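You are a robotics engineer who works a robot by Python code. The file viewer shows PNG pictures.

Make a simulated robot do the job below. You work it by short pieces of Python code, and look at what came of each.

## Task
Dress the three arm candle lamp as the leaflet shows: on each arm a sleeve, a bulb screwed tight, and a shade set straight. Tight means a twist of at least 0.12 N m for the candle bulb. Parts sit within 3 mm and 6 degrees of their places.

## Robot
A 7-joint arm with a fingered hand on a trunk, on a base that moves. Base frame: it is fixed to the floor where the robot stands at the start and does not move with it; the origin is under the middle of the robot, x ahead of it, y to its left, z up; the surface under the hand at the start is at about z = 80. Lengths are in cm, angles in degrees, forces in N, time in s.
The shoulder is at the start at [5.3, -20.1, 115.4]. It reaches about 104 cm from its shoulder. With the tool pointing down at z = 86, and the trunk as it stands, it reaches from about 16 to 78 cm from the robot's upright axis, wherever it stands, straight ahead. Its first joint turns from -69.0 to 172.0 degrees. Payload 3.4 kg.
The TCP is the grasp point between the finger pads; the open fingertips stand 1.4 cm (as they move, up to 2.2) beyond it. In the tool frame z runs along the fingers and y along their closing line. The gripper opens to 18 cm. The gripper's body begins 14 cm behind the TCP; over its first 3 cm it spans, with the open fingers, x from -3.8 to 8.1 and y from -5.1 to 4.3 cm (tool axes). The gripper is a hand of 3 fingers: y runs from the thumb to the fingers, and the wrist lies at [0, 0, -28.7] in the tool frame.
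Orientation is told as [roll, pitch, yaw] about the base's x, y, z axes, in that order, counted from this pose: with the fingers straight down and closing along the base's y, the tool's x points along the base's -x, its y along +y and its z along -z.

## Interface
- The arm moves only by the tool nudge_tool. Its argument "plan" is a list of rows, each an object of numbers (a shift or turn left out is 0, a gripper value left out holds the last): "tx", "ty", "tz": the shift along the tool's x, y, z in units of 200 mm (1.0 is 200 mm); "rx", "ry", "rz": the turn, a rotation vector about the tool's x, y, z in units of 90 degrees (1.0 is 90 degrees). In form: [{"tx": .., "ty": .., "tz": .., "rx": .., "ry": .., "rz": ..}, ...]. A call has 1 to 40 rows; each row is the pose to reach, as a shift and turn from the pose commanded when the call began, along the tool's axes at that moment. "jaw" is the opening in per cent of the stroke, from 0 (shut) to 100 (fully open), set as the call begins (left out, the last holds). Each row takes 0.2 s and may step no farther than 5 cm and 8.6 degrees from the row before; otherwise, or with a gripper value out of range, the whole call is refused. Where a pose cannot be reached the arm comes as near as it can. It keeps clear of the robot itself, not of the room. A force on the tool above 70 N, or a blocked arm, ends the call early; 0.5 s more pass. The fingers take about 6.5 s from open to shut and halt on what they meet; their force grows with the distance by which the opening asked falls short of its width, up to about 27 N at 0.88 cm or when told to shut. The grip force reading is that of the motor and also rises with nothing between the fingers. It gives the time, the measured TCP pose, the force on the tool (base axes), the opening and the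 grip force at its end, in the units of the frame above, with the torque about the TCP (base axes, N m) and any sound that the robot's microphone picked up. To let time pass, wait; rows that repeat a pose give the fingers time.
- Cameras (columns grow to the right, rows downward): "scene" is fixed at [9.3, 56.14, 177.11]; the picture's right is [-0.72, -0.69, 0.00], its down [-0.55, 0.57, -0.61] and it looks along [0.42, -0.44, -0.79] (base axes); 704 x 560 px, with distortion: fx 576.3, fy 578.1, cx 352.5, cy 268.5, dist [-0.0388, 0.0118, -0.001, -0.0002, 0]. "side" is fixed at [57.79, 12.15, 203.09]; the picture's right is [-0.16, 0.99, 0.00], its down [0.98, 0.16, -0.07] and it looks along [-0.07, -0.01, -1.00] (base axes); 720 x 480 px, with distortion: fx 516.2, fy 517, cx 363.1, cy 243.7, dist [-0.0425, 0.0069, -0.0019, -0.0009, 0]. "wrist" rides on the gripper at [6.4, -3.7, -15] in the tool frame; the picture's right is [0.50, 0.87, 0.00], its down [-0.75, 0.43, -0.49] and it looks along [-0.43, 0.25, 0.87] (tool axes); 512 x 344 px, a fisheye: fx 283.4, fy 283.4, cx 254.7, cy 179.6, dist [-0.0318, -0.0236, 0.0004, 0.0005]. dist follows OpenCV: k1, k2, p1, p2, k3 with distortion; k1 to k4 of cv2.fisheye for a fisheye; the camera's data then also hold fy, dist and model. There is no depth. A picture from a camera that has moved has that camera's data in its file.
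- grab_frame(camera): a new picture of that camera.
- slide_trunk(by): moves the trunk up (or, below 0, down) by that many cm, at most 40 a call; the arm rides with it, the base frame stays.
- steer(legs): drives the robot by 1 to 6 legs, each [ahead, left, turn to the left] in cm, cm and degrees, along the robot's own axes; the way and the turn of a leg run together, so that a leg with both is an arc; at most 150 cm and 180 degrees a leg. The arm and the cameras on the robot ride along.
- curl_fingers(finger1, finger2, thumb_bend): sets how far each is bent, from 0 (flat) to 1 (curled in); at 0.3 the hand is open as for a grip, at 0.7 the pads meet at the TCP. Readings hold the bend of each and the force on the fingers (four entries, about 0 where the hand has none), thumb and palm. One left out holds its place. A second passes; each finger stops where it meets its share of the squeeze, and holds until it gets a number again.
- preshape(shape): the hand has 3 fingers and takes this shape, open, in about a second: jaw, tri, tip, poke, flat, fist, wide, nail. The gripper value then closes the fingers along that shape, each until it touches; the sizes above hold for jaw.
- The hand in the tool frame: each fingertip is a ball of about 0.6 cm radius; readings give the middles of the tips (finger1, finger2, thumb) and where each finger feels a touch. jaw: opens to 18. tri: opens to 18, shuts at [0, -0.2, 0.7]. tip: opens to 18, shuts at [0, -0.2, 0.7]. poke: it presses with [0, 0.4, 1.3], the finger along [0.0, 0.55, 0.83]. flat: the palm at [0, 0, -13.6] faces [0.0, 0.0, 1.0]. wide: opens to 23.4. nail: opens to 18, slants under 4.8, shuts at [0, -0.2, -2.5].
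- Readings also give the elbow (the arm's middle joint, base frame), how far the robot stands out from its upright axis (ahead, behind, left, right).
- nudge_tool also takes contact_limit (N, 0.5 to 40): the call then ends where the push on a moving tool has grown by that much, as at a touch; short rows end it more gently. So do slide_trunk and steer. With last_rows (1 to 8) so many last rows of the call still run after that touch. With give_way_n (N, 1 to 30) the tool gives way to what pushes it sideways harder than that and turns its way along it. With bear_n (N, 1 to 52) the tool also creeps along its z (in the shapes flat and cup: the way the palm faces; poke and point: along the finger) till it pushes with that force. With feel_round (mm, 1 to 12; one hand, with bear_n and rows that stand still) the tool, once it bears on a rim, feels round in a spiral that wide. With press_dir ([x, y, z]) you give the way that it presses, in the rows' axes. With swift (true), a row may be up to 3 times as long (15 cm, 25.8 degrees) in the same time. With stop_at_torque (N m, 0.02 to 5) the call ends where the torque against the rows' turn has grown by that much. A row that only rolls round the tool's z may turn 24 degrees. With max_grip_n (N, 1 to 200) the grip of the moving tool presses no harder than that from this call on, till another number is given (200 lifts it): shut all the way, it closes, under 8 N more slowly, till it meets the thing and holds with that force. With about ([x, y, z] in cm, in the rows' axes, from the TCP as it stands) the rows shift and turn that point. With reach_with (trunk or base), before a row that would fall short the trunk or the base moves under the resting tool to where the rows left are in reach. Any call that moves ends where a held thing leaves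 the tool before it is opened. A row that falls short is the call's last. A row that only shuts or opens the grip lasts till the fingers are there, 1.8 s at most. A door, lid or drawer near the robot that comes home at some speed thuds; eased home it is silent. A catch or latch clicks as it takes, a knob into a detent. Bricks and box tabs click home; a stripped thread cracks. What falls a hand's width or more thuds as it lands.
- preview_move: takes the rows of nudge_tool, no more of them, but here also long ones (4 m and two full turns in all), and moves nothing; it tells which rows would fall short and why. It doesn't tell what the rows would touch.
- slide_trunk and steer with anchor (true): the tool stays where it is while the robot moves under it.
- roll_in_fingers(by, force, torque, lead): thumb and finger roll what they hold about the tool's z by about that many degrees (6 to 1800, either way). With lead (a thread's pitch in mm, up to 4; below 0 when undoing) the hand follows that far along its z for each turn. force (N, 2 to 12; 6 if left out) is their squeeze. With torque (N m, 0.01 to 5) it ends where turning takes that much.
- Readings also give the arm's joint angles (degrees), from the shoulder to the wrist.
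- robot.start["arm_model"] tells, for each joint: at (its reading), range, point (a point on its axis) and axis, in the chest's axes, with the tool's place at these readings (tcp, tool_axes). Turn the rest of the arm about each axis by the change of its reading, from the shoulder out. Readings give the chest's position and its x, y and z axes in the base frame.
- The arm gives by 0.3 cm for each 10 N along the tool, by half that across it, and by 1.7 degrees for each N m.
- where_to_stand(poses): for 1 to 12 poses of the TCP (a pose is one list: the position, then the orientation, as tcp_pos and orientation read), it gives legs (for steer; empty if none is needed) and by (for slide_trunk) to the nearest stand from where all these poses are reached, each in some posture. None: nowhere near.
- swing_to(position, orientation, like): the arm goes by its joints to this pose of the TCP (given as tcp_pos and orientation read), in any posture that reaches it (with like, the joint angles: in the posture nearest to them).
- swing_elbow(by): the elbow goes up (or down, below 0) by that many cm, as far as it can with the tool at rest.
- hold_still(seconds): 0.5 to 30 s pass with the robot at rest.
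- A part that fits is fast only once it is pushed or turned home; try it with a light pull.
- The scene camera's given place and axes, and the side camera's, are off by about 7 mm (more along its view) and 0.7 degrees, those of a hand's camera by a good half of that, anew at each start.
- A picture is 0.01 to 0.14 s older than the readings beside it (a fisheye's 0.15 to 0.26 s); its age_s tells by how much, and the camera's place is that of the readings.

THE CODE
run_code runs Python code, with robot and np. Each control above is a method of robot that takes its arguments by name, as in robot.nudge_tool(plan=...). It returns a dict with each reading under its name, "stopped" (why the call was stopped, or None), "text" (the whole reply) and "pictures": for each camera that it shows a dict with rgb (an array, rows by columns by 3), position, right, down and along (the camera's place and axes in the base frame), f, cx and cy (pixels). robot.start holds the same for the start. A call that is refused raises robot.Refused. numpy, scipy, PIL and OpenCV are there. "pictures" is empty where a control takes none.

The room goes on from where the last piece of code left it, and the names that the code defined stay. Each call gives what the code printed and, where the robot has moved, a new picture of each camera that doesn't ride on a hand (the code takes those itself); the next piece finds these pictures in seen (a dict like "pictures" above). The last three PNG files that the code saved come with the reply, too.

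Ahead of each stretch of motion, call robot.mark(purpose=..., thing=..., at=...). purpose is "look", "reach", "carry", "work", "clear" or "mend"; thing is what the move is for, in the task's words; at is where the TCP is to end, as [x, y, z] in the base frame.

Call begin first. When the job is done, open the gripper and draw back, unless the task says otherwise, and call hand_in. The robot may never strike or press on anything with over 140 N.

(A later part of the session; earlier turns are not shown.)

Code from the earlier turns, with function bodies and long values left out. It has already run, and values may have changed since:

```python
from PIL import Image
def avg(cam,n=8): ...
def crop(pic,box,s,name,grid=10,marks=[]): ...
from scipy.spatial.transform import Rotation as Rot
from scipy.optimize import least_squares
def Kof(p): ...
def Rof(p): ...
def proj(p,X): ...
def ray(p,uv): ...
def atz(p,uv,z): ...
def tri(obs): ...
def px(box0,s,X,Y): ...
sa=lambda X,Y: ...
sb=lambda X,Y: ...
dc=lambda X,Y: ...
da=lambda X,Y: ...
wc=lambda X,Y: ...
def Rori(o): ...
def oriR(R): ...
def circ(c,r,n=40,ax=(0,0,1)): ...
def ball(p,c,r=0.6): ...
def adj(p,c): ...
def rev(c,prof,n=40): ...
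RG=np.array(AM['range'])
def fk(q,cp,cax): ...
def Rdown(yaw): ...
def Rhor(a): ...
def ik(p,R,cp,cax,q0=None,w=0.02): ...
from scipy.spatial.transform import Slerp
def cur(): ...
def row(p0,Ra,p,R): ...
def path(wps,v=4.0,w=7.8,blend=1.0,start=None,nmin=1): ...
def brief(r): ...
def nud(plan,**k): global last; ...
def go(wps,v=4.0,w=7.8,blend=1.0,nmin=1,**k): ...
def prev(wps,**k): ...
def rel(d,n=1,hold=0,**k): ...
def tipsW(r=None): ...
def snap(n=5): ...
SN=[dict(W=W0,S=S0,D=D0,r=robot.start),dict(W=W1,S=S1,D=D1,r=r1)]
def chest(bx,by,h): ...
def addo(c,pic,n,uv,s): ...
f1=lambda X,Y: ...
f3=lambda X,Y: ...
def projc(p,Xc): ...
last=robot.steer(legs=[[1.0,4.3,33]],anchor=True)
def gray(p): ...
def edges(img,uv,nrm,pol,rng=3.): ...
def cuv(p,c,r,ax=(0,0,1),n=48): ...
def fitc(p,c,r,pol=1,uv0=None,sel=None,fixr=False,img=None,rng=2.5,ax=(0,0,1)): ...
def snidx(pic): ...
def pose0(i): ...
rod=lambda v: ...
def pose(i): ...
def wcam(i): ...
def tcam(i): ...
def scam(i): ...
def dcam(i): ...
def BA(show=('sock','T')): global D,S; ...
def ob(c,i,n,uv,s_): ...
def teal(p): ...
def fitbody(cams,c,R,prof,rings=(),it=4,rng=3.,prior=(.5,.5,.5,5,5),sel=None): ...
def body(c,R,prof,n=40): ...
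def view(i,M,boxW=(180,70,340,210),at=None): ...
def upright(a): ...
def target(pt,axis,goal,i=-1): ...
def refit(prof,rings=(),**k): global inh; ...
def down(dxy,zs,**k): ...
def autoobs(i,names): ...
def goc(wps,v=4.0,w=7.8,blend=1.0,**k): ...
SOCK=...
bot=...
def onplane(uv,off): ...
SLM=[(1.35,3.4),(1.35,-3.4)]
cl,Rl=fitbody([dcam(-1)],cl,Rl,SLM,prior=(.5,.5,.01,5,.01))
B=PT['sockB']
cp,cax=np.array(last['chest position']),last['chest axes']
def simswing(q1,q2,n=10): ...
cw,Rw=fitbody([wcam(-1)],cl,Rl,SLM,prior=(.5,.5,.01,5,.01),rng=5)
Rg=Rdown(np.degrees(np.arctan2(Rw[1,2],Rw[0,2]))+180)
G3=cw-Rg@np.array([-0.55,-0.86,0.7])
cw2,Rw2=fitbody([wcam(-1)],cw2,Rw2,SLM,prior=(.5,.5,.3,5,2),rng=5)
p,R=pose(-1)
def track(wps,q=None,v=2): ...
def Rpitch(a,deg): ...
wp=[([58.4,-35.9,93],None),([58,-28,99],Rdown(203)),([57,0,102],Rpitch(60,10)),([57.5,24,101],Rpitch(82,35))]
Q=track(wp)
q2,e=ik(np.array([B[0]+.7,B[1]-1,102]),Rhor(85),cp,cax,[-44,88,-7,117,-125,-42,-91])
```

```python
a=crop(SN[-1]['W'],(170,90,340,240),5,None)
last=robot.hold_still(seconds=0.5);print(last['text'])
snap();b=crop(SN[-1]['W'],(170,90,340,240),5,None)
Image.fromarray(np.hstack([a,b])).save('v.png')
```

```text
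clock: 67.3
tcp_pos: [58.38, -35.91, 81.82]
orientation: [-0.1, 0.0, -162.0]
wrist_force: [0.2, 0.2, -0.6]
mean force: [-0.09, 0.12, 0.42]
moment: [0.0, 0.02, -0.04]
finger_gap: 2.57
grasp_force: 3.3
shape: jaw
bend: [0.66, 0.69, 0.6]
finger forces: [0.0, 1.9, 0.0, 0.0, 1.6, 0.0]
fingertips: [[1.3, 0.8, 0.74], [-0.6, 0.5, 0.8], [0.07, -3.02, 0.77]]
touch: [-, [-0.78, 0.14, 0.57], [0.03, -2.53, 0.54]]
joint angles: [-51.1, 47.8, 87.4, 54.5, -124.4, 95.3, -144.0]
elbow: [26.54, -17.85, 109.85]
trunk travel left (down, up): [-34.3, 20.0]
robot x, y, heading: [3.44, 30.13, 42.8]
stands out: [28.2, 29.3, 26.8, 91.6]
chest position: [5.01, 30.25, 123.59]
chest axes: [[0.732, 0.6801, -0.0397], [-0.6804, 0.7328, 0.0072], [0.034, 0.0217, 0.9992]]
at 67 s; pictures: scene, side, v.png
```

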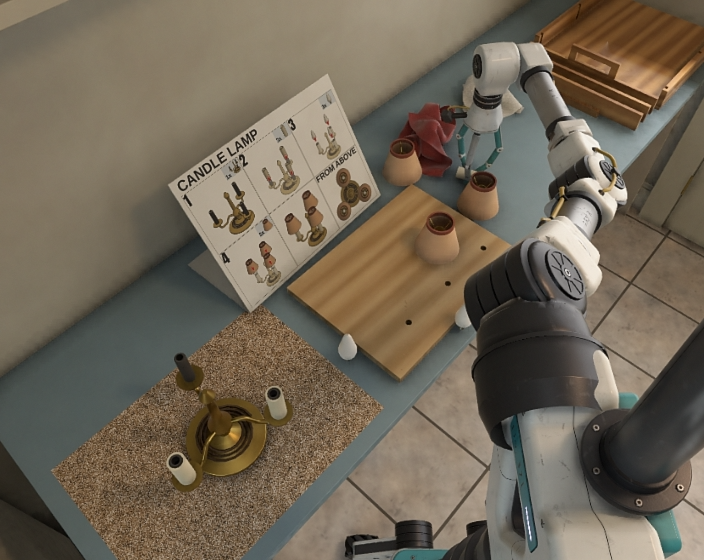

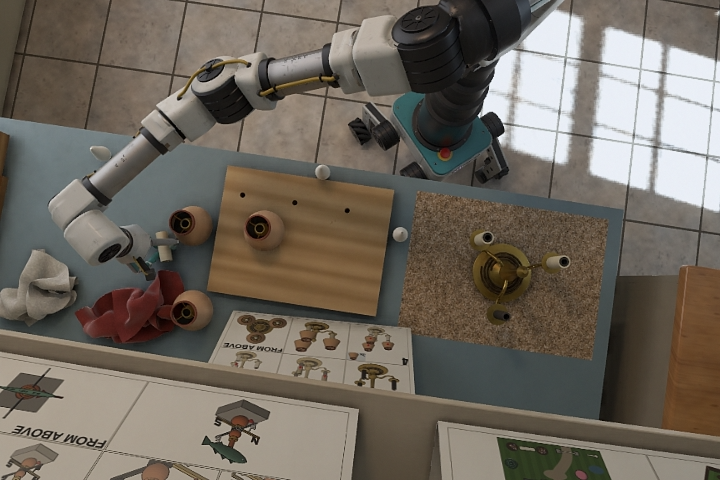

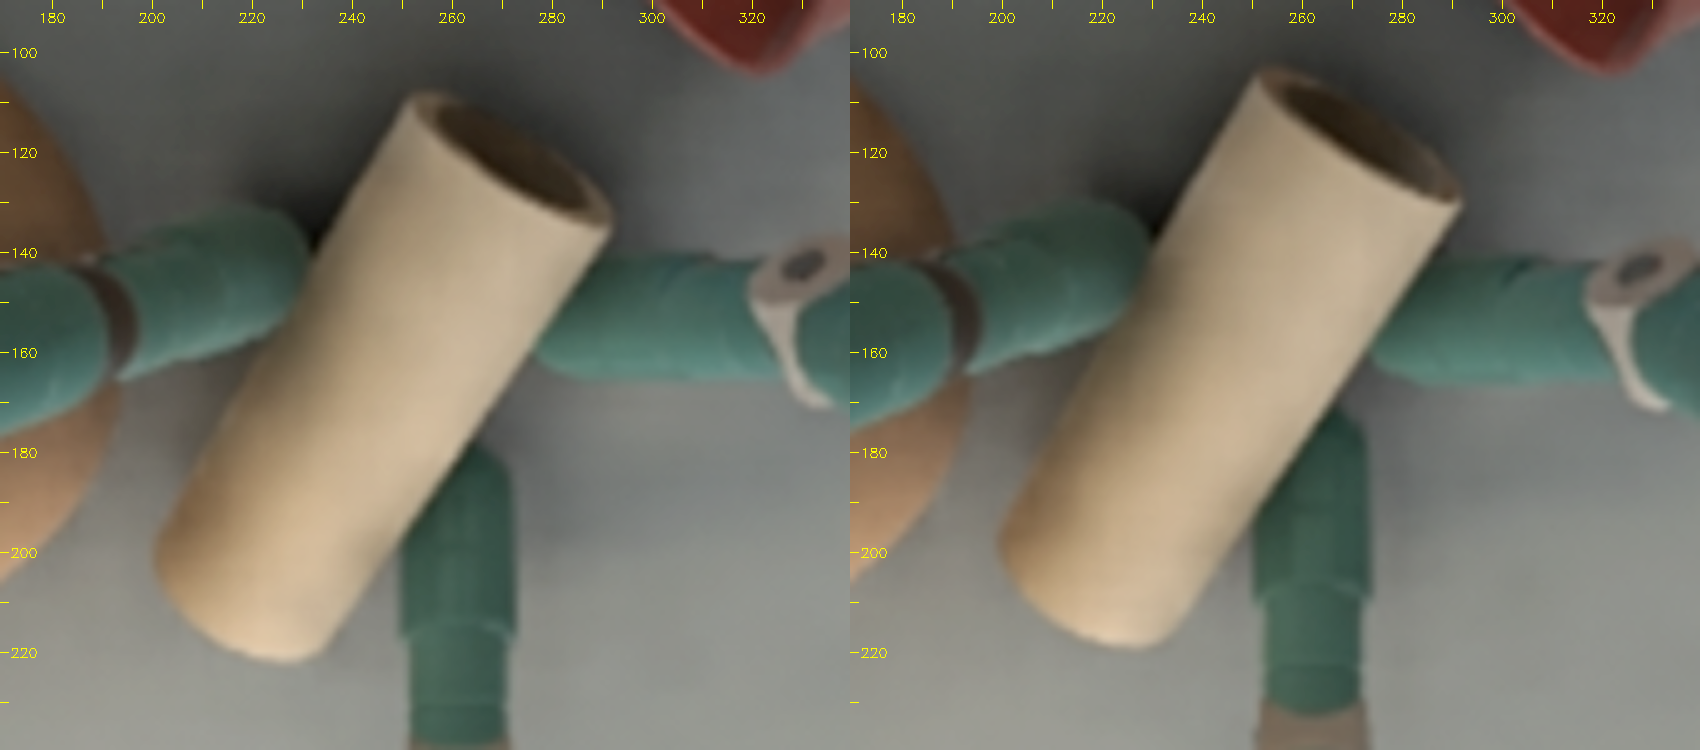

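```python
last=robot.hold_still(seconds=1.0);brief(last)
snap()
cw2,Rw2=fitbody([wcam(-1)],cw2,Rw2,SLM,prior=(.5,.5,.3,5,2),rng=5);p,R=pose(-1);print(R.T@(cw2-p),R.T@Rw2[:,2]);inh=(R.T@(cw2-p),R.T@Rw2)
view(-1,[body(cw2,Rw2,SLM)],boxW=(150,80,360,250))
```

```text
clock: 68.3 | tcp_pos: [58.39, -35.91, 81.82] | orientation: [-0.1, 0.0, -162.0] | wrist_force: [-0.9, 0.8, 0.6] | mean force: [-0.06, -0.04, 0.05] | moment: [0.03, 0.0, 0.01] | finger_gap: 2.52 | grasp_force: 7.2 | finger forces: [4.9, 6.9, 0.0, 0.0, 6.8, 0.0] | fingertips: [[0.72, 0.44, 0.52], [-0.25, 0.57, 0.61], [-0.04, -2.68, 0.67]] | touch: [[0.35, 0.31, 0.49], [-0.2, 0.35, 0.43], [-0.05, -2.3, 0.58]] | joint angles: [-51.1, 47.8, 87.4, 54.5, -124.4, 95.3, -144.0] | elbow: [26.54, -17.85, 109.85]
fit n [134] med 0.19 bias -0.02
[-0.29 -1.06  0.02] [ 0.99 -0.13 -0.07]
at 68 s; pictures: scene, side, v.png
```

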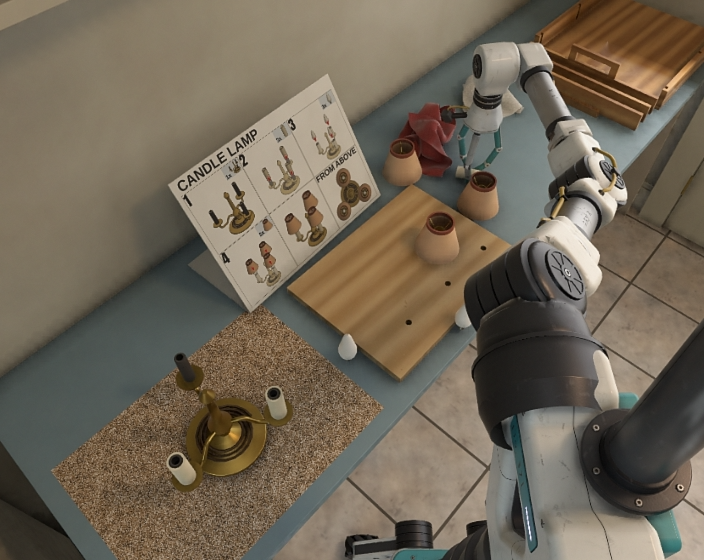

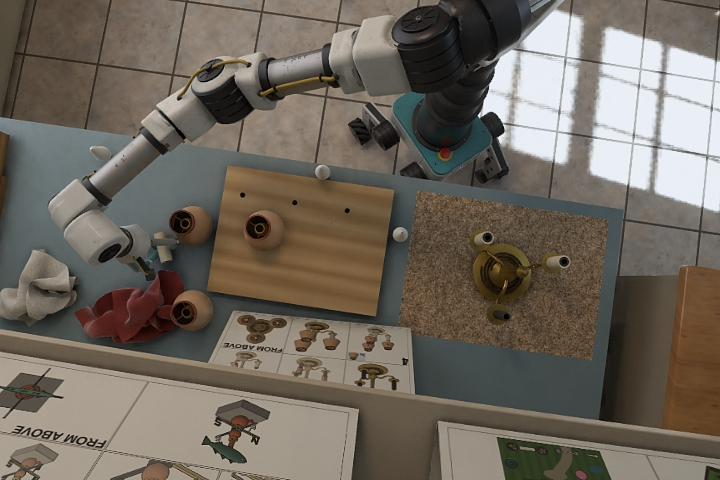

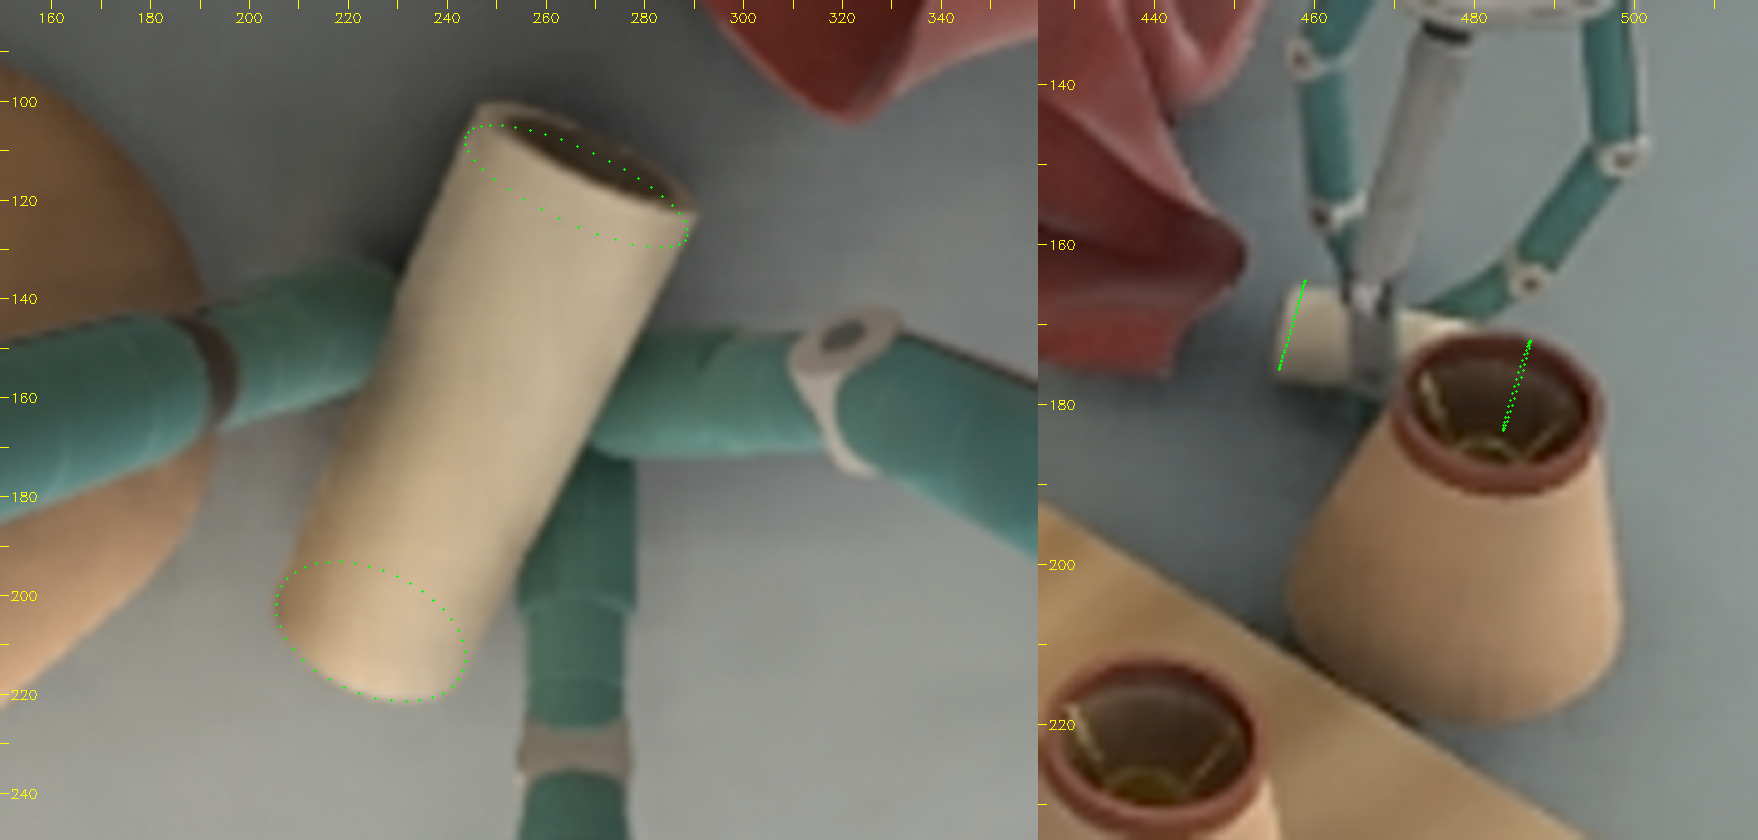

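```python
robot.mark(purpose='carry',thing='sleeve',at=[61.5,43.2,91.4])
go([([58.6,-36.2,86],None),([58.6,-36,94],None)],v=2.0)
c,Rb=refit(SLM,prior=(.5,.5,.5,8,8),rng=6,it=6);print(inh[0],inh[1][:,2])
view(-1,[body(c,Rb,SLM)],boxW=(150,80,360,250))
```

```text
clock: 70.6 | tcp_pos: [58.59, -36.03, 94.06] | orientation: [-0.1, 0.0, -162.0] | wrist_force: [-0.2, -0.5, 0.2] | moment: [0.03, 0.0, -0.01] | finger_gap: 2.5 | grasp_force: 7.4 | finger forces: [4.9, 7.0, 0.0, 0.0, 7.2, 0.0] | fingertips: [[0.72, 0.44, 0.52], [-0.25, 0.57, 0.61], [-0.04, -2.68, 0.67]] | touch: [[0.47, 0.33, 0.48], [-0.24, 0.36, 0.5], [0.04, -2.32, 0.45]] | joint angles: [-61.2, 51.7, 101.4, 57.9, -122.4, 106.8, -142.3] | elbow: [27.51, -19.12, 114.86] | joints allow a turn about the tool's z of: [320.0, -30.0]
fit n [151, 49] med 0.25 bias -0.01
[-0.11 -1.11 -0.08] [ 0.99 -0.12 -0.01]
at 71 s; pictures: scene, side, v.png
```

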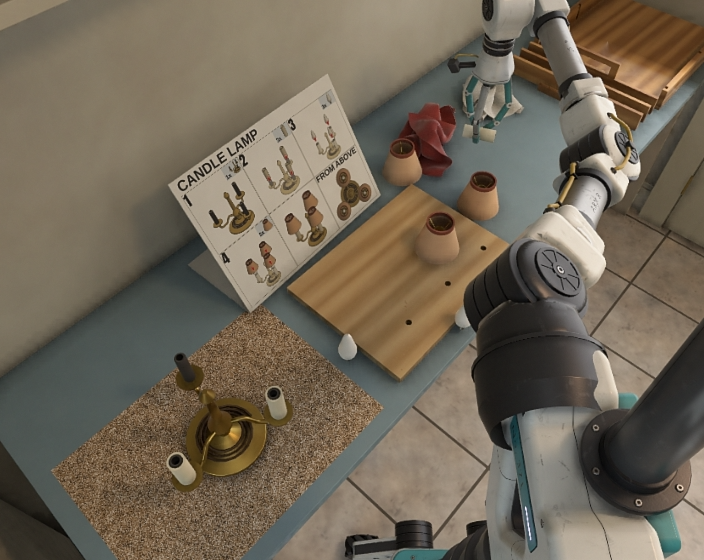

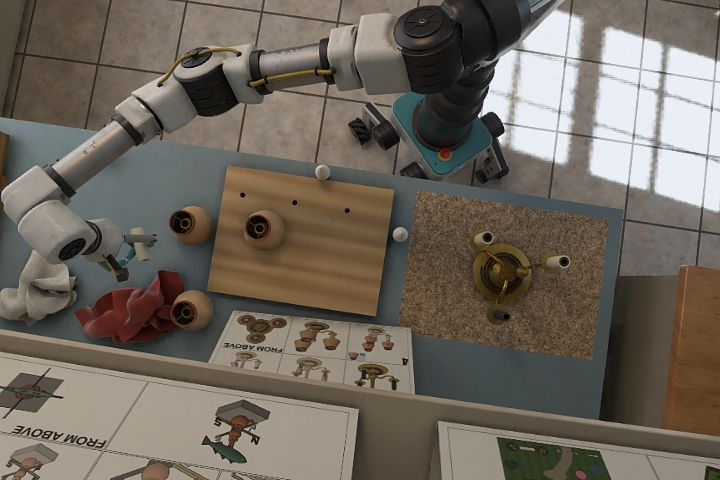

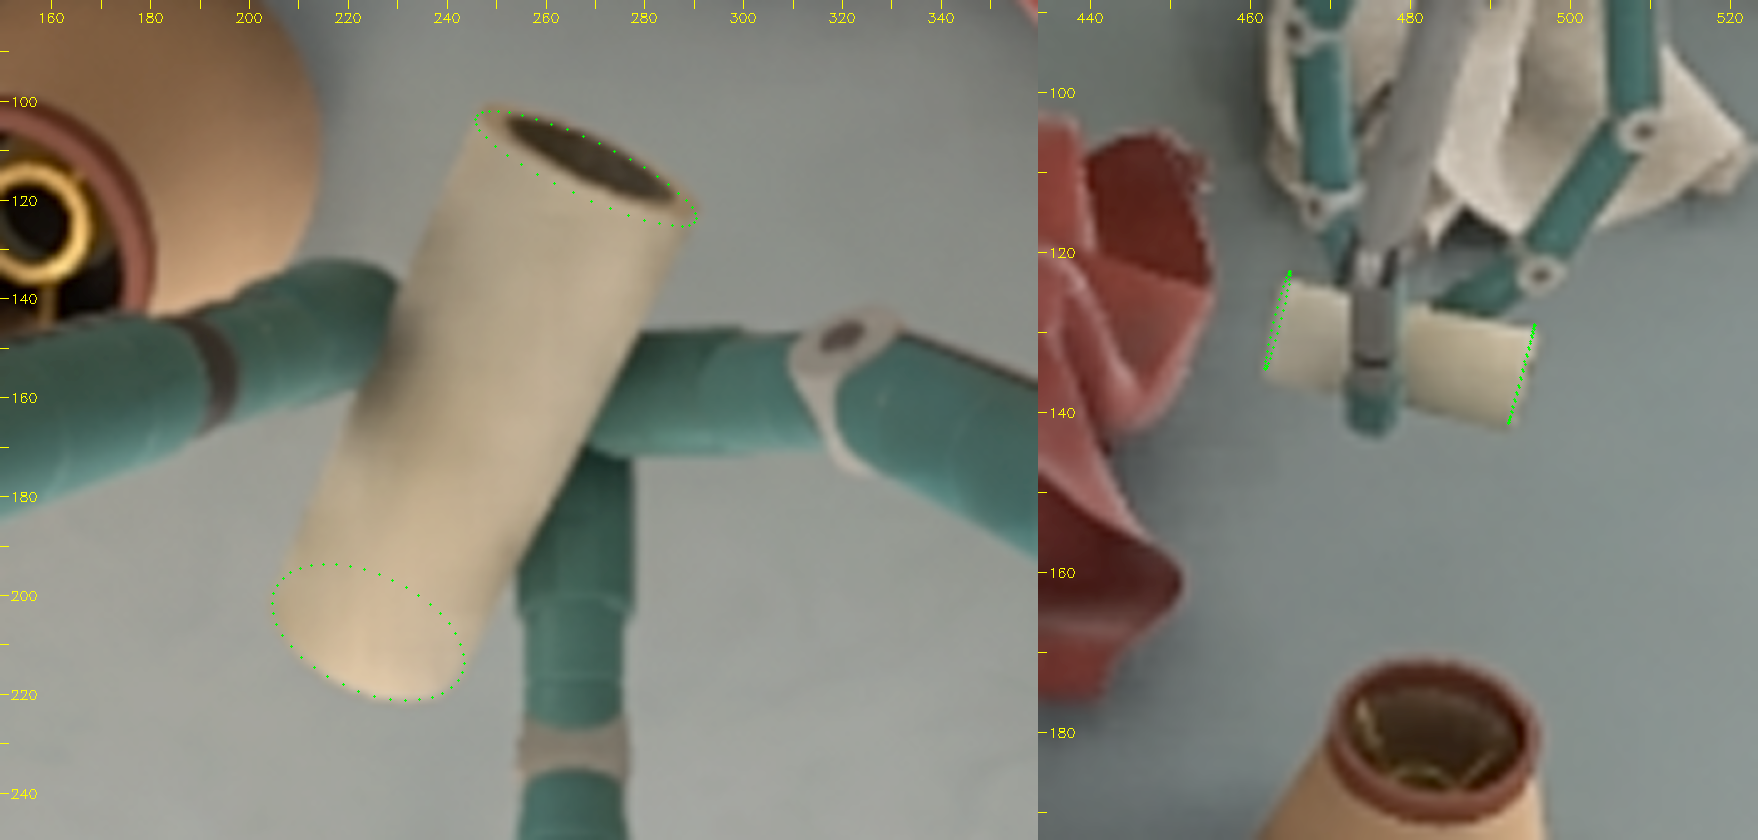

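```python
wp=[([58,-28,99],Rdown(203)),([57,0,102],Rpitch(60,12)),([56,25,103.5],Rpitch(82,45))]
pr=prev(wp,v=3.2,w=6)
if 'every row is in reach' in pr['text']:
    go(wp,v=3.2,w=6)
    c,Rb=refit(SLM,prior=(.5,.5,.5,8,8),rng=4,it=5);print(inh[0],inh[1][:,2])
    RH=upright(Rhor(85)@inh[1][:,2])@Rhor(85); PH=B+[0,0,9.4]-RH@inh[0];print(PH,oriR(RH))
    cp,cax=np.array(last['chest position']),last['chest axes']
    q1=np.array(last['joint angles'])
    def ikn(p,R,q0):
        q0=np.array(q0,float)
        def f(x):
            a,b,_=fk(x,cp,cax);return np.r_[a-p,30*Rot.from_matrix(b@R.T).as_rotvec(),0.003*(x-q0)]
        return least_squares(f,q0,bounds=(RG[:,0],RG[:,1])).x
    for q0 in ([-44,88,-7,117,-125,-42,-91],[-17,104,-24,107,-123,-51,-67]):
        q2=ikn(PH,RH,q0);print(q2.round(),ikn(PH-[0,0,13],RH,q2).round());simswing(q1,q2)
    view(-1,[body(c,Rb,SLM)],boxW=(150,80,360,250))
```

```text
22 every row is in reach
fingertips at the last pose, as now bent (base frame): [[56.5, 25.8, 103.4], [56.4, 25.2, 102.7], [53.2, 25.9, 102.8]]
clock: 76.2 | tcp_pos: [55.89, 25.0, 103.26] | orientation: [0.3, 44.8, -97.7] | wrist_force: [-0.2, -0.6, -0.9] | moment: [0.01, -0.02, -0.02] | finger_gap: 2.5 | grasp_force: 7.2 | finger forces: [5.4, 7.2, 0.0, 0.0, 7.1, 0.0] | fingertips: [[0.67, 0.41, 0.47], [-0.38, 0.51, 0.58], [-0.04, -2.68, 0.67]] | touch: [[0.38, 0.13, 0.51], [-0.21, 0.19, 0.55], [0.02, -2.4, 0.49]] | joint angles: [-35.0, 47.2, 64.6, 123.4, -80.4, 87.5, -128.7] | elbow: [30.43, -13.81, 103.76] | joints allow a turn about the tool's z of: [300.0, -40.0]
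fit n [156, 44] med 0.25 bias 0.01
[-0.15 -1.16 -0.17] [ 0.99 -0.11 -0.08]
[ 61.67  43.52 104.03] [ -56.25   82.17 -151.25]
[ -22.  114.  -22.  109. -115.  -52.  -61.] [  -4.   83.  -29.  101. -151.  -37.  -46.]
[ 55.  25. 104.] [ 0.1  0.7 -0.7] wr [ 53.   5. 124.] el [ 30. -14. 104.]
[ 60.  31. 104.] [ 0.2  0.7 -0.7] wr [ 55.  10. 123.] el [ 34. -14. 106.]
[ 63.  36. 104.] [ 0.2  0.8 -0.6] wr [ 56.  14. 121.] el [ 38. -13. 108.]
[ 65.  41. 104.] [ 0.3  0.8 -0.5] wr [ 57.  18. 119.] el [ 41. -13. 111.]
[ 67.  45. 104.] [ 0.3  0.8 -0.5] wr [ 57.  21. 117.] el [ 43. -12. 114.]
[ 68.  47. 103.] [ 0.4  0.8 -0.4] wr [ 57.  23. 114.] el [ 46. -11. 118.]
[ 67.  49. 103.] [ 0.4  0.9 -0.3] wr [ 57.  24. 112.] el [ 48.  -9. 121.]
[ 67.  49. 103.] [ 0.3  0.9 -0.2] wr [ 57.  23. 109.] el [ 49.  -8. 125.]
[ 65.  49. 103.] [ 0.3  0.9 -0.2] wr [ 58.  21. 107.] el [ 50.  -6. 128.]
[ 64.  47. 103.] [ 0.2  1.  -0.1] wr [ 58.  19. 106.] el [ 50.  -5. 132.]
[ 62.  44. 104.] [ 0.1  1.  -0.1] wr [ 59.  15. 106.] el [ 50.  -3. 136.]
[ -17.  111.  -23.  110. -120.  -48.  -58.] [  -3.   83.  -30.  101. -151.  -37.  -46.]
[ 55.  25. 104.] [ 0.1  0.7 -0.7] wr [ 53.   5. 124.] el [ 30. -14. 104.]
[ 60.  31. 104.] [ 0.2  0.7 -0.7] wr [ 55.  10. 123.] el [ 34. -14. 106.]
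[ 63.  36. 104.] [ 0.3  0.8 -0.6] wr [ 56.  14. 121.] el [ 37. -13. 108.]
[ 66.  41. 104.] [ 0.3  0.8 -0.5] wr [ 57.  18. 119.] el [ 41. -13. 111.]
[ 67.  44. 104.] [ 0.4  0.8 -0.5] wr [ 57.  21. 117.] el [ 43. -12. 113.]
[ 68.  47. 104.] [ 0.4  0.8 -0.4] wr [ 57.  23. 115.] el [ 45. -11. 117.]
[ 68.  49. 104.] [ 0.4  0.9 -0.3] wr [ 57.  24. 112.] el [ 47. -10. 120.]
[ 67.  49. 103.] [ 0.3  0.9 -0.2] wr [ 57.  23. 110.] el [ 48.  -9. 123.]
[ 66.  49. 103.] [ 0.3  0.9 -0.2] wr [ 58.  22. 108.] el [ 49.  -7. 127.]
[ 64.  47. 103.] [ 0.2  1.  -0.1] wr [ 58.  19. 107.] el [ 50.  -6. 131.]
[ 62.  44. 104.] [ 0.1  1.  -0.1] wr [ 59.  15. 106.] el [ 50.  -5. 134.]
at 76 s; pictures: scene, side, v.png
```

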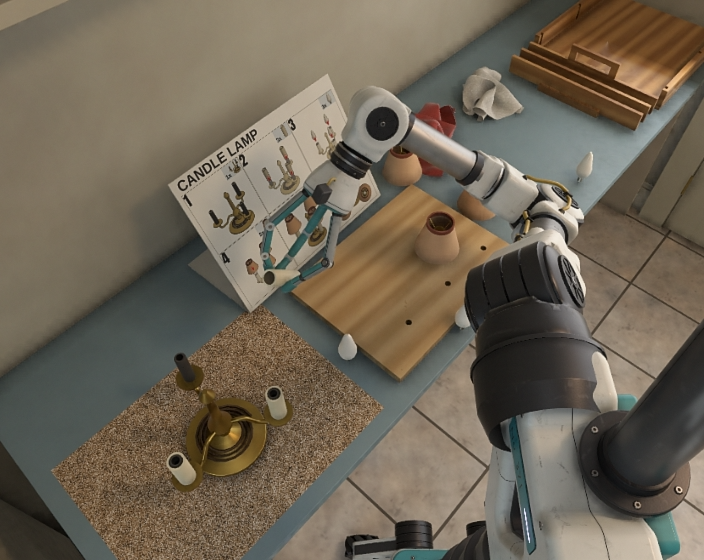

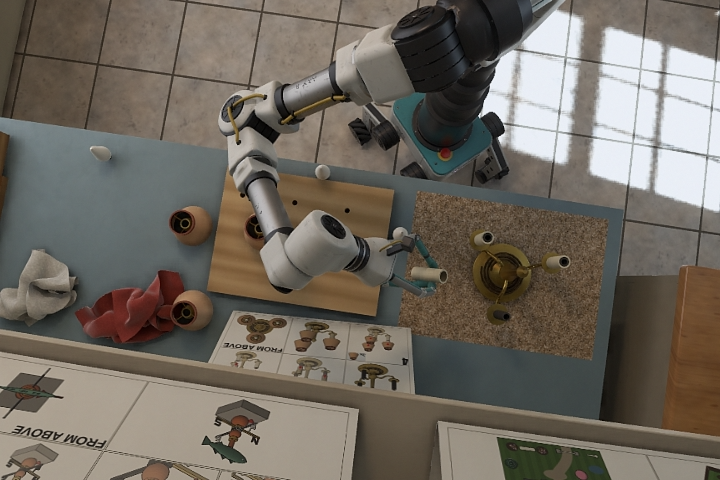

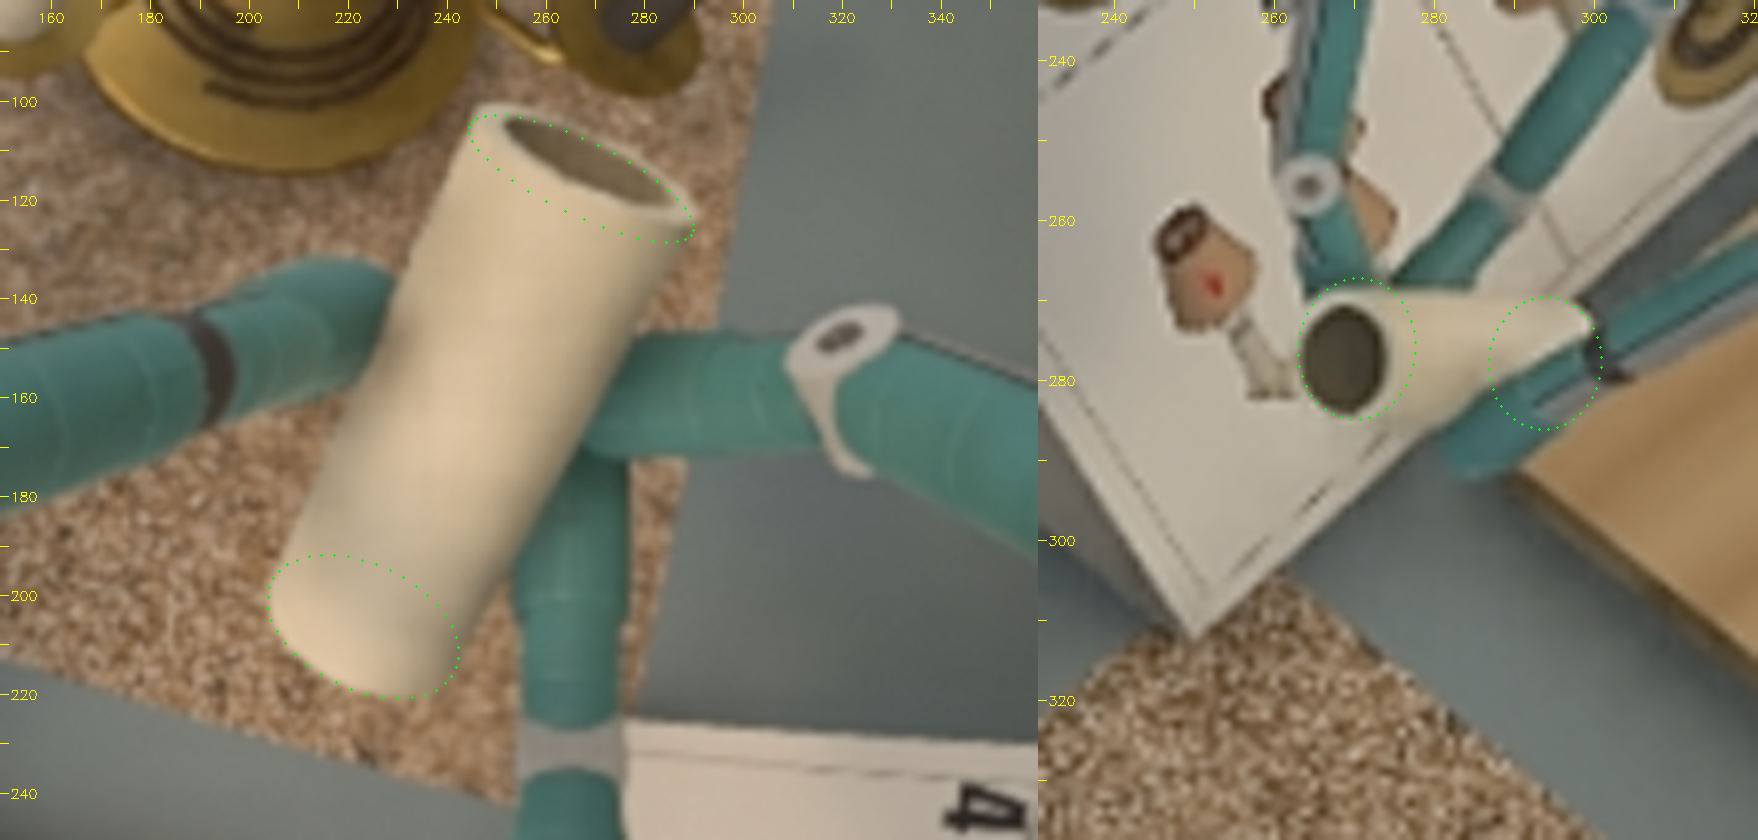

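```python
p,R=pose(-1);ax=np.array([.99,-.12,0]);ax/=np.linalg.norm(ax);Ri=np.c_[[0,0,1],np.cross(ax,[0,0,1]),ax]
c,Rb=fitbody([wcam(-1),scam(-1),dcam(-1)],p+R@[-0.05,-1.1,-0.05],R@Ri,SLM,[(1.025,3.4,1)],rng=3);inh=(R.T@(c-p),R.T@Rb);print(inh[0],inh[1][:,2])
RH=upright(Rhor(85)@inh[1][:,2])@Rhor(85); PH=B+[0,0,8.4]-RH@inh[0];print(PH,oriR(RH),abs(Rori(oriR(RH))-RH).max())
q2=ikn(PH,RH,[-22,108,-22,109,-120,-50,-61]);print(q2)
zs=[fk(q1+(q2-q1)*t,cp,cax)[0] for t in np.linspace(0,1,11)];print(np.min(zs,0),np.max(zs,0))
last=robot.swing_to(position=[float(v) for v in PH],orientation=[float(v) for v in oriR(RH)],like=[float(v) for v in q2]);brief(last)
c,Rb=refit(SLM,[(1.025,3.4,1)],rng=4,it=5);bot=c-3.4*Rb[:,2];print(inh[0],inh[1][:,2],'foot-socket',bot-B,'tilt',np.degrees(Rb[:2,2]))
view(-1,[body(c,Rb,SLM),rev(B,SOCK)],boxW=(100,80,360,344))
```

```text
fit n [207, 85, 103] med 0.3 bias -0.05
[-0.07 -1.16 -0.1 ] [ 0.99 -0.11 -0.01]
[ 61.66  43.44 102.98] [-86.91  83.95 178.09] 4.3021142204224816e-16
[ -21.78  105.98  -19.22  107.42 -120.48  -50.63  -61.33]
[ 55.43  25.14 102.55] [ 69.4   48.38 103.7 ]
Traceback (most recent call last):
  File "code42", line 7, in <module>
    last=robot.swing_to(position=[float(v) for v in PH],orientation=[float(v) for v in oriR(RH)],like=[float(v) for v in q2]);brief(last)
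Refused: it found no way there; nothing moved
at 76 s; pictures: scene, side
```

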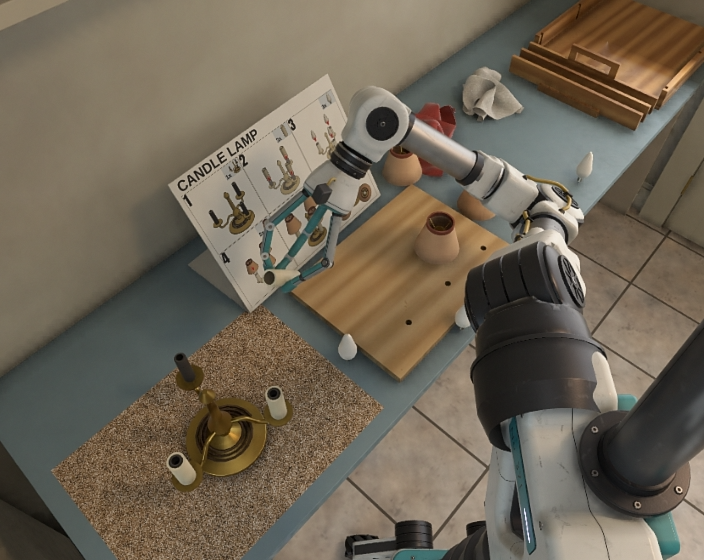

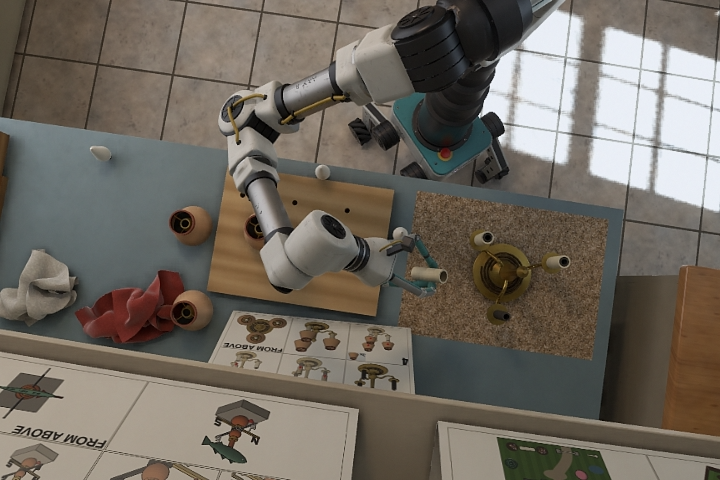

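```python
def RHa(a): return upright(Rhor(a)@inh[1][:,2])@Rhor(a)
for a in (45,60,75,85):
    R_=RHa(a);P_=B+[0,0,8.4]-R_@inh[0];print('a',a,'wrist',(P_-28.7*R_[:,2]).round())
    prev([(P_,R_),(P_-[0,0,12],R_)],v=2.5,w=5)
    Q=track([(P_,R_),(P_-[0,0,12],R_)]);print(Q[-7].round(),Q[-1].round(),fk(Q[-1],cp,cax)[2][3].round())
```

```text
a 45 wrist [ 41.  22. 103.]
19 every row is in reach
fingertips at the last pose, as now bent (base frame): [[62.0, 42.8, 91.7], [62.0, 42.8, 90.7], [59.9, 45.1, 91.3]]
[ -22.    2.   27.  131. -117.   30. -130.] [ -24.   -3.   20.  116.  -86.   21. -172.] [ 9.  8. 88.]
a 60 wrist [ 47.  18. 103.]
17 every row is in reach
fingertips at the last pose, as now bent (base frame): [[62.1, 43.2, 91.7], [62.2, 43.3, 90.7], [59.5, 45.0, 91.3]]
[ -17.    7.   32.  122.  -94.   44. -147.] [ -17.   -1.   30.  110.  -84.   46. -171.] [13. 10. 86.]
a 75 wrist [ 54.  16. 103.]
16 every row is in reach
fingertips at the last pose, as now bent (base frame): [[62.1, 43.7, 91.7], [62.2, 43.7, 90.7], [59.1, 44.7, 91.3]]
[ -12.   16.   32.  112.  -80.   57. -154.] [ -12.    9.   31.  100.  -76.   60. -171.] [20.  7. 86.]
a 85 wrist [ 59.  15. 103.]
16 every row is in reach
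fingertips at the last pose, as now bent (base frame): [[62.1, 44.0, 91.7], [62.1, 44.1, 90.7], [59.0, 44.4, 91.3]]
[  -8.   22.   30.  104.  -72.   65. -158.] [  -7.   13.   31.   93.  -75.   72. -172.] [25.  7. 87.]
at 76 s; pictures: scene, side
```

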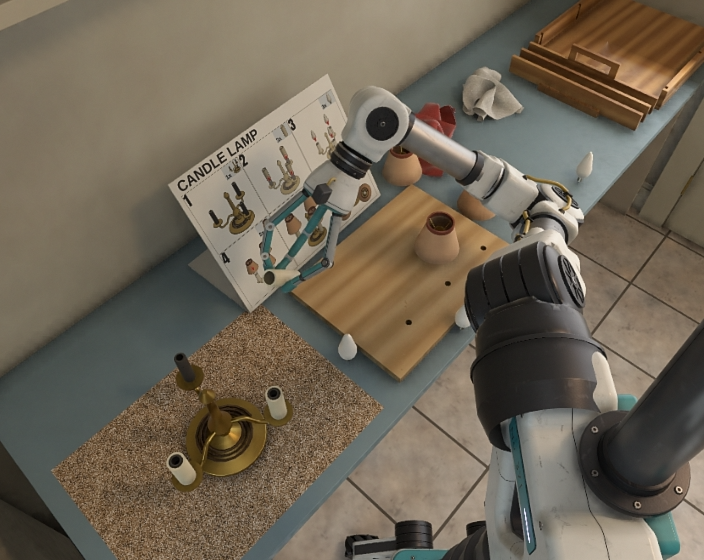

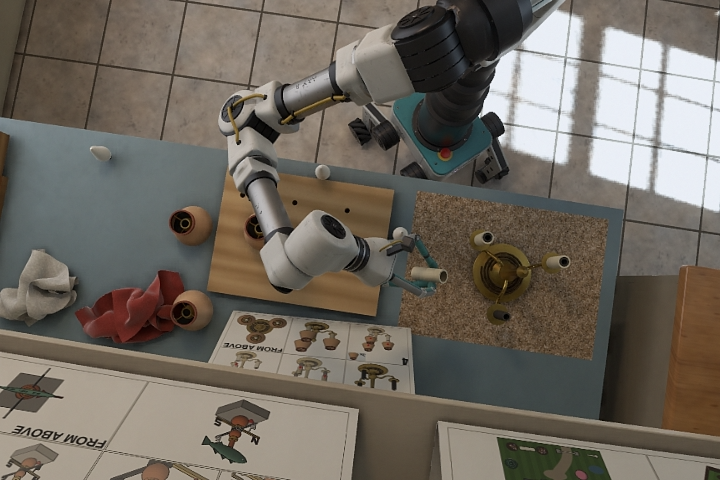

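```python
def swinginfo(q1,q2):
    F=[fk(q1+(q2-q1)*t,cp,cax) for t in np.linspace(0,1,21)];sl=Slerp([0,1],Rot.from_matrix([F[0][1],F[-1][1]]))
    P=np.array([f[0] for f in F]);L=np.linspace(P[0],P[-1],21)
    return dict(dev=np.linalg.norm(P-L,axis=1).max().round(1),rot=max(np.degrees((sl(t).inv()*Rot.from_matrix(f[1])).magnitude()) for t,f in zip(np.linspace(0,1,21),F)).round(),lo=P.min(0).round(),hi=P.max(0).round(),elb=F[-1][2][3].round())
print(swinginfo(q1,q2))
for a,d,q0 in [(85,[0,-2,4],[-22,108,-22,109,-120,-50,-61]),(70,[0,-2,3],[-22,90,-22,109,-120,-35,-61]),(60,[0,-2,3],[-22,80,-15,115,-130,-30,-61]),(50,[0,-2,3],[-22,70,-10,120,-130,-25,-61])]:
    R_=RHa(a);P_=B+[0,0,8.4]-R_@inh[0]+d;q2=ikn(P_,R_,q0);print(a,P_,q2.round(),swinginfo(q1,q2))
```

```text
{'dev': np.float64(15.8), 'rot': np.float64(19.0), 'lo': array([ 55.,  25., 103.]), 'hi': array([ 70.,  48., 104.]), 'elb': array([ 50.,  -6., 131.])}
85 [ 61.66  41.44 106.98] [ -14.  114.  -30.  110. -116.  -57.  -60.] {'dev': np.float64(17.4), 'rot': np.float64(16.0), 'lo': array([ 55.,  25., 104.]), 'hi': array([ 67.,  50., 107.]), 'elb': array([ 49.,  -4., 137.])}
70 [ 61.62  41.14 105.98] [ -6. 111. -41. 120. -96. -52. -84.] {'dev': np.float64(17.5), 'rot': np.float64(3.0), 'lo': array([ 55.,  25., 103.]), 'hi': array([ 62.,  52., 106.]), 'elb': array([ 48.,  -7., 135.])}
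60 [ 61.55  40.95 105.98] [ -10.  109.  -42.  128.  -80.  -58. -102.] {'dev': np.float64(19.0), 'rot': np.float64(12.0), 'lo': array([ 55.,  25., 104.]), 'hi': array([ 62.,  53., 106.]), 'elb': array([ 48.,  -7., 134.])}
50 [ 61.45  40.77 105.98] [ -57.   70.   20.  134.  -68.  -36. -139.] {'dev': np.float64(9.5), 'rot': np.float64(13.0), 'lo': array([ 55.,  25., 104.]), 'hi': array([ 61.,  44., 108.]), 'elb': array([ 38., -16., 115.])}
at 76 s; pictures: none, as the robot has not moved
```

```python
def ike(p,R,q0,ez):
    def f(x):
        a,b,J=fk(x,cp,cax);return np.r_[a-p,30*Rot.from_matrix(b@R.T).as_rotvec(),0.5*(J[3][2]-ez),0.0005*(x-q0)]
    s=least_squares(f,np.array(q0,float),bounds=(RG[:,0],RG[:,1]));return s.x,np.linalg.norm(s.fun[:7])
for a,d in [(85,[0,0,0]),(78,[0,0,0]),(78,[0,0,-1.5])]:
    R_=RHa(a);P_=B+[0,0,8.4]-R_@inh[0]+d
    for ez in (112,116,120,124):
        q2,e=ike(P_,R_,[-20,80,-15,109,-130,-30,-61],ez);print(a,P_,q2.round(),round(e,2),swinginfo(q1,q2))
```

```text
85 [ 61.66  43.44 102.98] [ -48.   76.   30.  114. -164.  -29.  -30.] 2.76 {'dev': np.float64(18.9), 'rot': np.float64(40.0), 'lo': array([ 55.,  25., 102.]), 'hi': array([ 77.,  44., 106.]), 'elb': array([ 42., -13., 116.])}
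85 [ 61.66  43.44 102.98] [ -54.   78.   37.  114. -164.  -29.  -28.] 1.19 {'dev': np.float64(19.3), 'rot': np.float64(41.0), 'lo': array([ 55.,  25., 102.]), 'hi': array([ 78.,  44., 107.]), 'elb': array([ 43., -13., 118.])}
85 [ 61.66  43.44 102.98] [ 113.  100. -132.  113. -160.  -30.  -31.] 0.0 {'dev': np.float64(25.9), 'rot': np.float64(19.0), 'lo': array([ 55.,  25., 103.]), 'hi': array([ 67.,  59., 110.]), 'elb': array([ 44., -13., 120.])}
85 [ 61.66  43.44 102.98] [  59.   95.  -85.  111. -144.  -36.  -44.] 0.0 {'dev': np.float64(21.8), 'rot': np.float64(15.0), 'lo': array([ 55.,  25., 103.]), 'hi': array([ 66.,  56., 107.]), 'elb': array([ 46., -11., 124.])}
78 [ 61.65  43.3  102.98] [ -49.   71.   34.  120. -164.  -19.  -31.] 1.74 {'dev': np.float64(16.9), 'rot': np.float64(36.0), 'lo': array([ 55.,  25., 102.]), 'hi': array([ 76.,  44., 105.]), 'elb': array([ 40., -15., 115.])}
78 [ 61.65  43.3  102.98] [ -55.   73.   39.  120. -164.  -20.  -29.] 0.22 {'dev': np.float64(17.4), 'rot': np.float64(37.0), 'lo': array([ 55.,  25., 102.]), 'hi': array([ 76.,  43., 106.]), 'elb': array([ 40., -15., 116.])}
78 [ 61.65  43.3  102.98] [ 109.  101. -131.  117. -145.  -25.  -46.] 0.0 {'dev': np.float64(24.5), 'rot': np.float64(15.0), 'lo': array([ 55.,  25., 103.]), 'hi': array([ 65.,  58., 108.]), 'elb': array([ 43., -14., 120.])}
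78 [ 61.65  43.3  102.98] [  64.   97.  -93.  114. -129.  -33.  -60.] 0.0 {'dev': np.float64(21.7), 'rot': np.float64(7.0), 'lo': array([ 55.,  25., 103.]), 'hi': array([ 63.,  56., 106.]), 'elb': array([ 45., -12., 124.])}
78 [ 61.65  43.3  101.48] [ -47.   71.   30.  119. -164.  -20.  -33.] 1.41 {'dev': np.float64(17.0), 'rot': np.float64(36.0), 'lo': array([ 55.,  25., 101.]), 'hi': array([ 76.,  44., 104.]), 'elb': array([ 40., -14., 114.])}
78 [ 61.65  43.3  101.48] [ -53.   73.   35.  118. -162.  -21.  -33.] 0.0 {'dev': np.float64(17.2), 'rot': np.float64(36.0), 'lo': array([ 55.,  25., 101.]), 'hi': array([ 76.,  43., 104.]), 'elb': array([ 41., -14., 116.])}
78 [ 61.65  43.3  101.48] [ 111.  100. -136.  115. -141.  -28.  -51.] 0.0 {'dev': np.float64(25.0), 'rot': np.float64(15.0), 'lo': array([ 55.,  25., 101.]), 'hi': array([ 65.,  58., 107.]), 'elb': array([ 43., -13., 120.])}
78 [ 61.65  43.3  101.48] [  50.   95.  -83.  112. -126.  -36.  -63.] 0.0 {'dev': np.float64(20.6), 'rot': np.float64(7.0), 'lo': array([ 55.,  25., 101.]), 'hi': array([ 63.,  56., 105.]), 'elb': array([ 46., -11., 124.])}
at 76 s; pictures: none, as the robot has not moved
```

```python
for wp in ([([60,40,103.5],Rpitch(80,45))],[([61,43,103.5],Rpitch(75,45))],[([61,43,103.5],Rpitch(70,55))]):
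    Q=track(wp);print(Q[-1].round(),fk(Q[-1],cp,cax)[2][3].round())
    for a in (78,85):
        R_=RHa(a);P_=B+[0,0,7.4]-R_@inh[0]
        q2=ikn(P_,R_,[-25,108,-19,107,-115,-50,-65]);print('  ',a,q2.round(),swinginfo(Q[-1],q2))
```

```text
[ -24.   72.   36.  120.  -86.   63. -110.] [ 43. -11. 113.]
   78 [ -22.  105.  -23.  111. -109.  -50.  -74.] {'dev': np.float64(9.0), 'rot': np.float64(9.0), 'lo': array([ 60.,  40., 100.]), 'hi': array([ 66.,  49., 104.]), 'elb': array([ 50.,  -6., 130.])}
   85 [ -28.  107.  -16.  106. -119.  -53.  -63.] {'dev': np.float64(10.3), 'rot': np.float64(16.0), 'lo': array([ 60.,  40., 101.]), 'hi': array([ 69.,  48., 104.]), 'elb': array([ 51.,  -5., 131.])}
[-23.  80.  31. 121. -89.  54. -98.] [ 46. -10. 118.]
   78 [ -22.  105.  -23.  111. -109.  -50.  -74.] {'dev': np.float64(7.5), 'rot': np.float64(6.0), 'lo': array([ 61.,  43., 101.]), 'hi': array([ 65.,  49., 104.]), 'elb': array([ 50.,  -6., 130.])}
   85 [ -28.  107.  -16.  106. -119.  -53.  -63.] {'dev': np.float64(8.8), 'rot': np.float64(12.0), 'lo': array([ 61.,  43., 101.]), 'hi': array([ 68.,  49., 104.]), 'elb': array([ 51.,  -5., 131.])}
[ -17.   62.   31.  126. -101.   57.  -98.] [ 41. -10. 107.]
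   78 [ -22.  105.  -23.  111. -109.  -50.  -74.] {'dev': np.float64(7.3), 'rot': np.float64(3.0), 'lo': array([ 61.,  43., 101.]), 'hi': array([ 63.,  50., 103.]), 'elb': array([ 50.,  -6., 130.])}
   85 [ -28.  107.  -16.  106. -119.  -53.  -63.] {'dev': np.float64(7.7), 'rot': np.float64(10.0), 'lo': array([ 61.,  43., 101.]), 'hi': array([ 66.,  49., 103.]), 'elb': array([ 51.,  -5., 131.])}
at 76 s; pictures: none, as the robot has not moved
```

```python
wp=[([61,42,104.5],Rpitch(76,42))]
pr=prev(wp,v=3,w=6)
if 'every row is in reach' in pr['text']:
    go(wp,v=3,w=6)
    cp,cax=np.array(last['chest position']),last['chest axes'];q1=np.array(last['joint angles'])
    RH=RHa(82);PH=B+[0,0,8.4]-RH@inh[0];q2=ikn(PH,RH,[-25,108,-19,107,-115,-50,-65]);si=swinginfo(q1,q2);print(q2,si)
    if si['dev']<13 and si['lo'][2]>100:
        last=robot.swing_to(position=[float(v) for v in PH],orientation=[float(v) for v in oriR(RH)],like=[float(v) for v in q2]);brief(last)
        c,Rb=refit(SLM,[(1.025,3.4,1)],rng=4,it=5);bot=c-3.4*Rb[:,2];print(inh[0],inh[1][:,2],'foot-socket',bot-B,'tilt',np.degrees(Rb[:2,2]))
        view(-1,[body(c,Rb,SLM),rev(B,SOCK)],boxW=(100,80,360,344))
```

```text
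8 every row is in reach
fingertips at the last pose, as now bent (base frame): [[61.5, 42.8, 104.6], [61.5, 42.1, 103.9], [58.4, 43.1, 104.0]]
clock: 78.4 | tcp_pos: [60.95, 42.17, 104.49] | orientation: [-0.5, 42.1, -104.3] | wrist_force: [-0.1, -0.4, 0.2] | moment: [-0.01, 0.02, 0.03] | finger_gap: 2.56 | grasp_force: 7.1 | finger forces: [5.5, 6.8, 0.0, 0.1, 7.4, 0.1] | fingertips: [[0.67, 0.41, 0.47], [-0.21, 0.5, 0.6], [-0.04, -2.68, 0.67]] | touch: [[0.55, 0.2, 0.53], [-0.25, 0.16, 0.53], [0.02, -2.42, 0.54]] | joint angles: [-24.6, 82.0, 34.8, 120.3, -86.6, 58.4, -98.3] | elbow: [46.31, -9.97, 119.32] | joints allow a turn about the tool's z of: [270.0, -70.0]
[ -22.6   107.89  -21.36  109.66 -113.46  -51.86  -67.65] {'dev': np.float64(8.9), 'rot': np.float64(10.0), 'lo': array([ 61.,  42., 102.]), 'hi': array([ 67.,  49., 105.]), 'elb': array([ 50.,  -5., 132.])}
Traceback (most recent call last):
  File "code47", line 9, in <module>
    last=robot.swing_to(position=[float(v) for v in PH],orientation=[float(v) for v in oriR(RH)],like=[float(v) for v in q2]);brief(last)
Refused: it found no way there; nothing moved
at 78 s; pictures: scene, side
```

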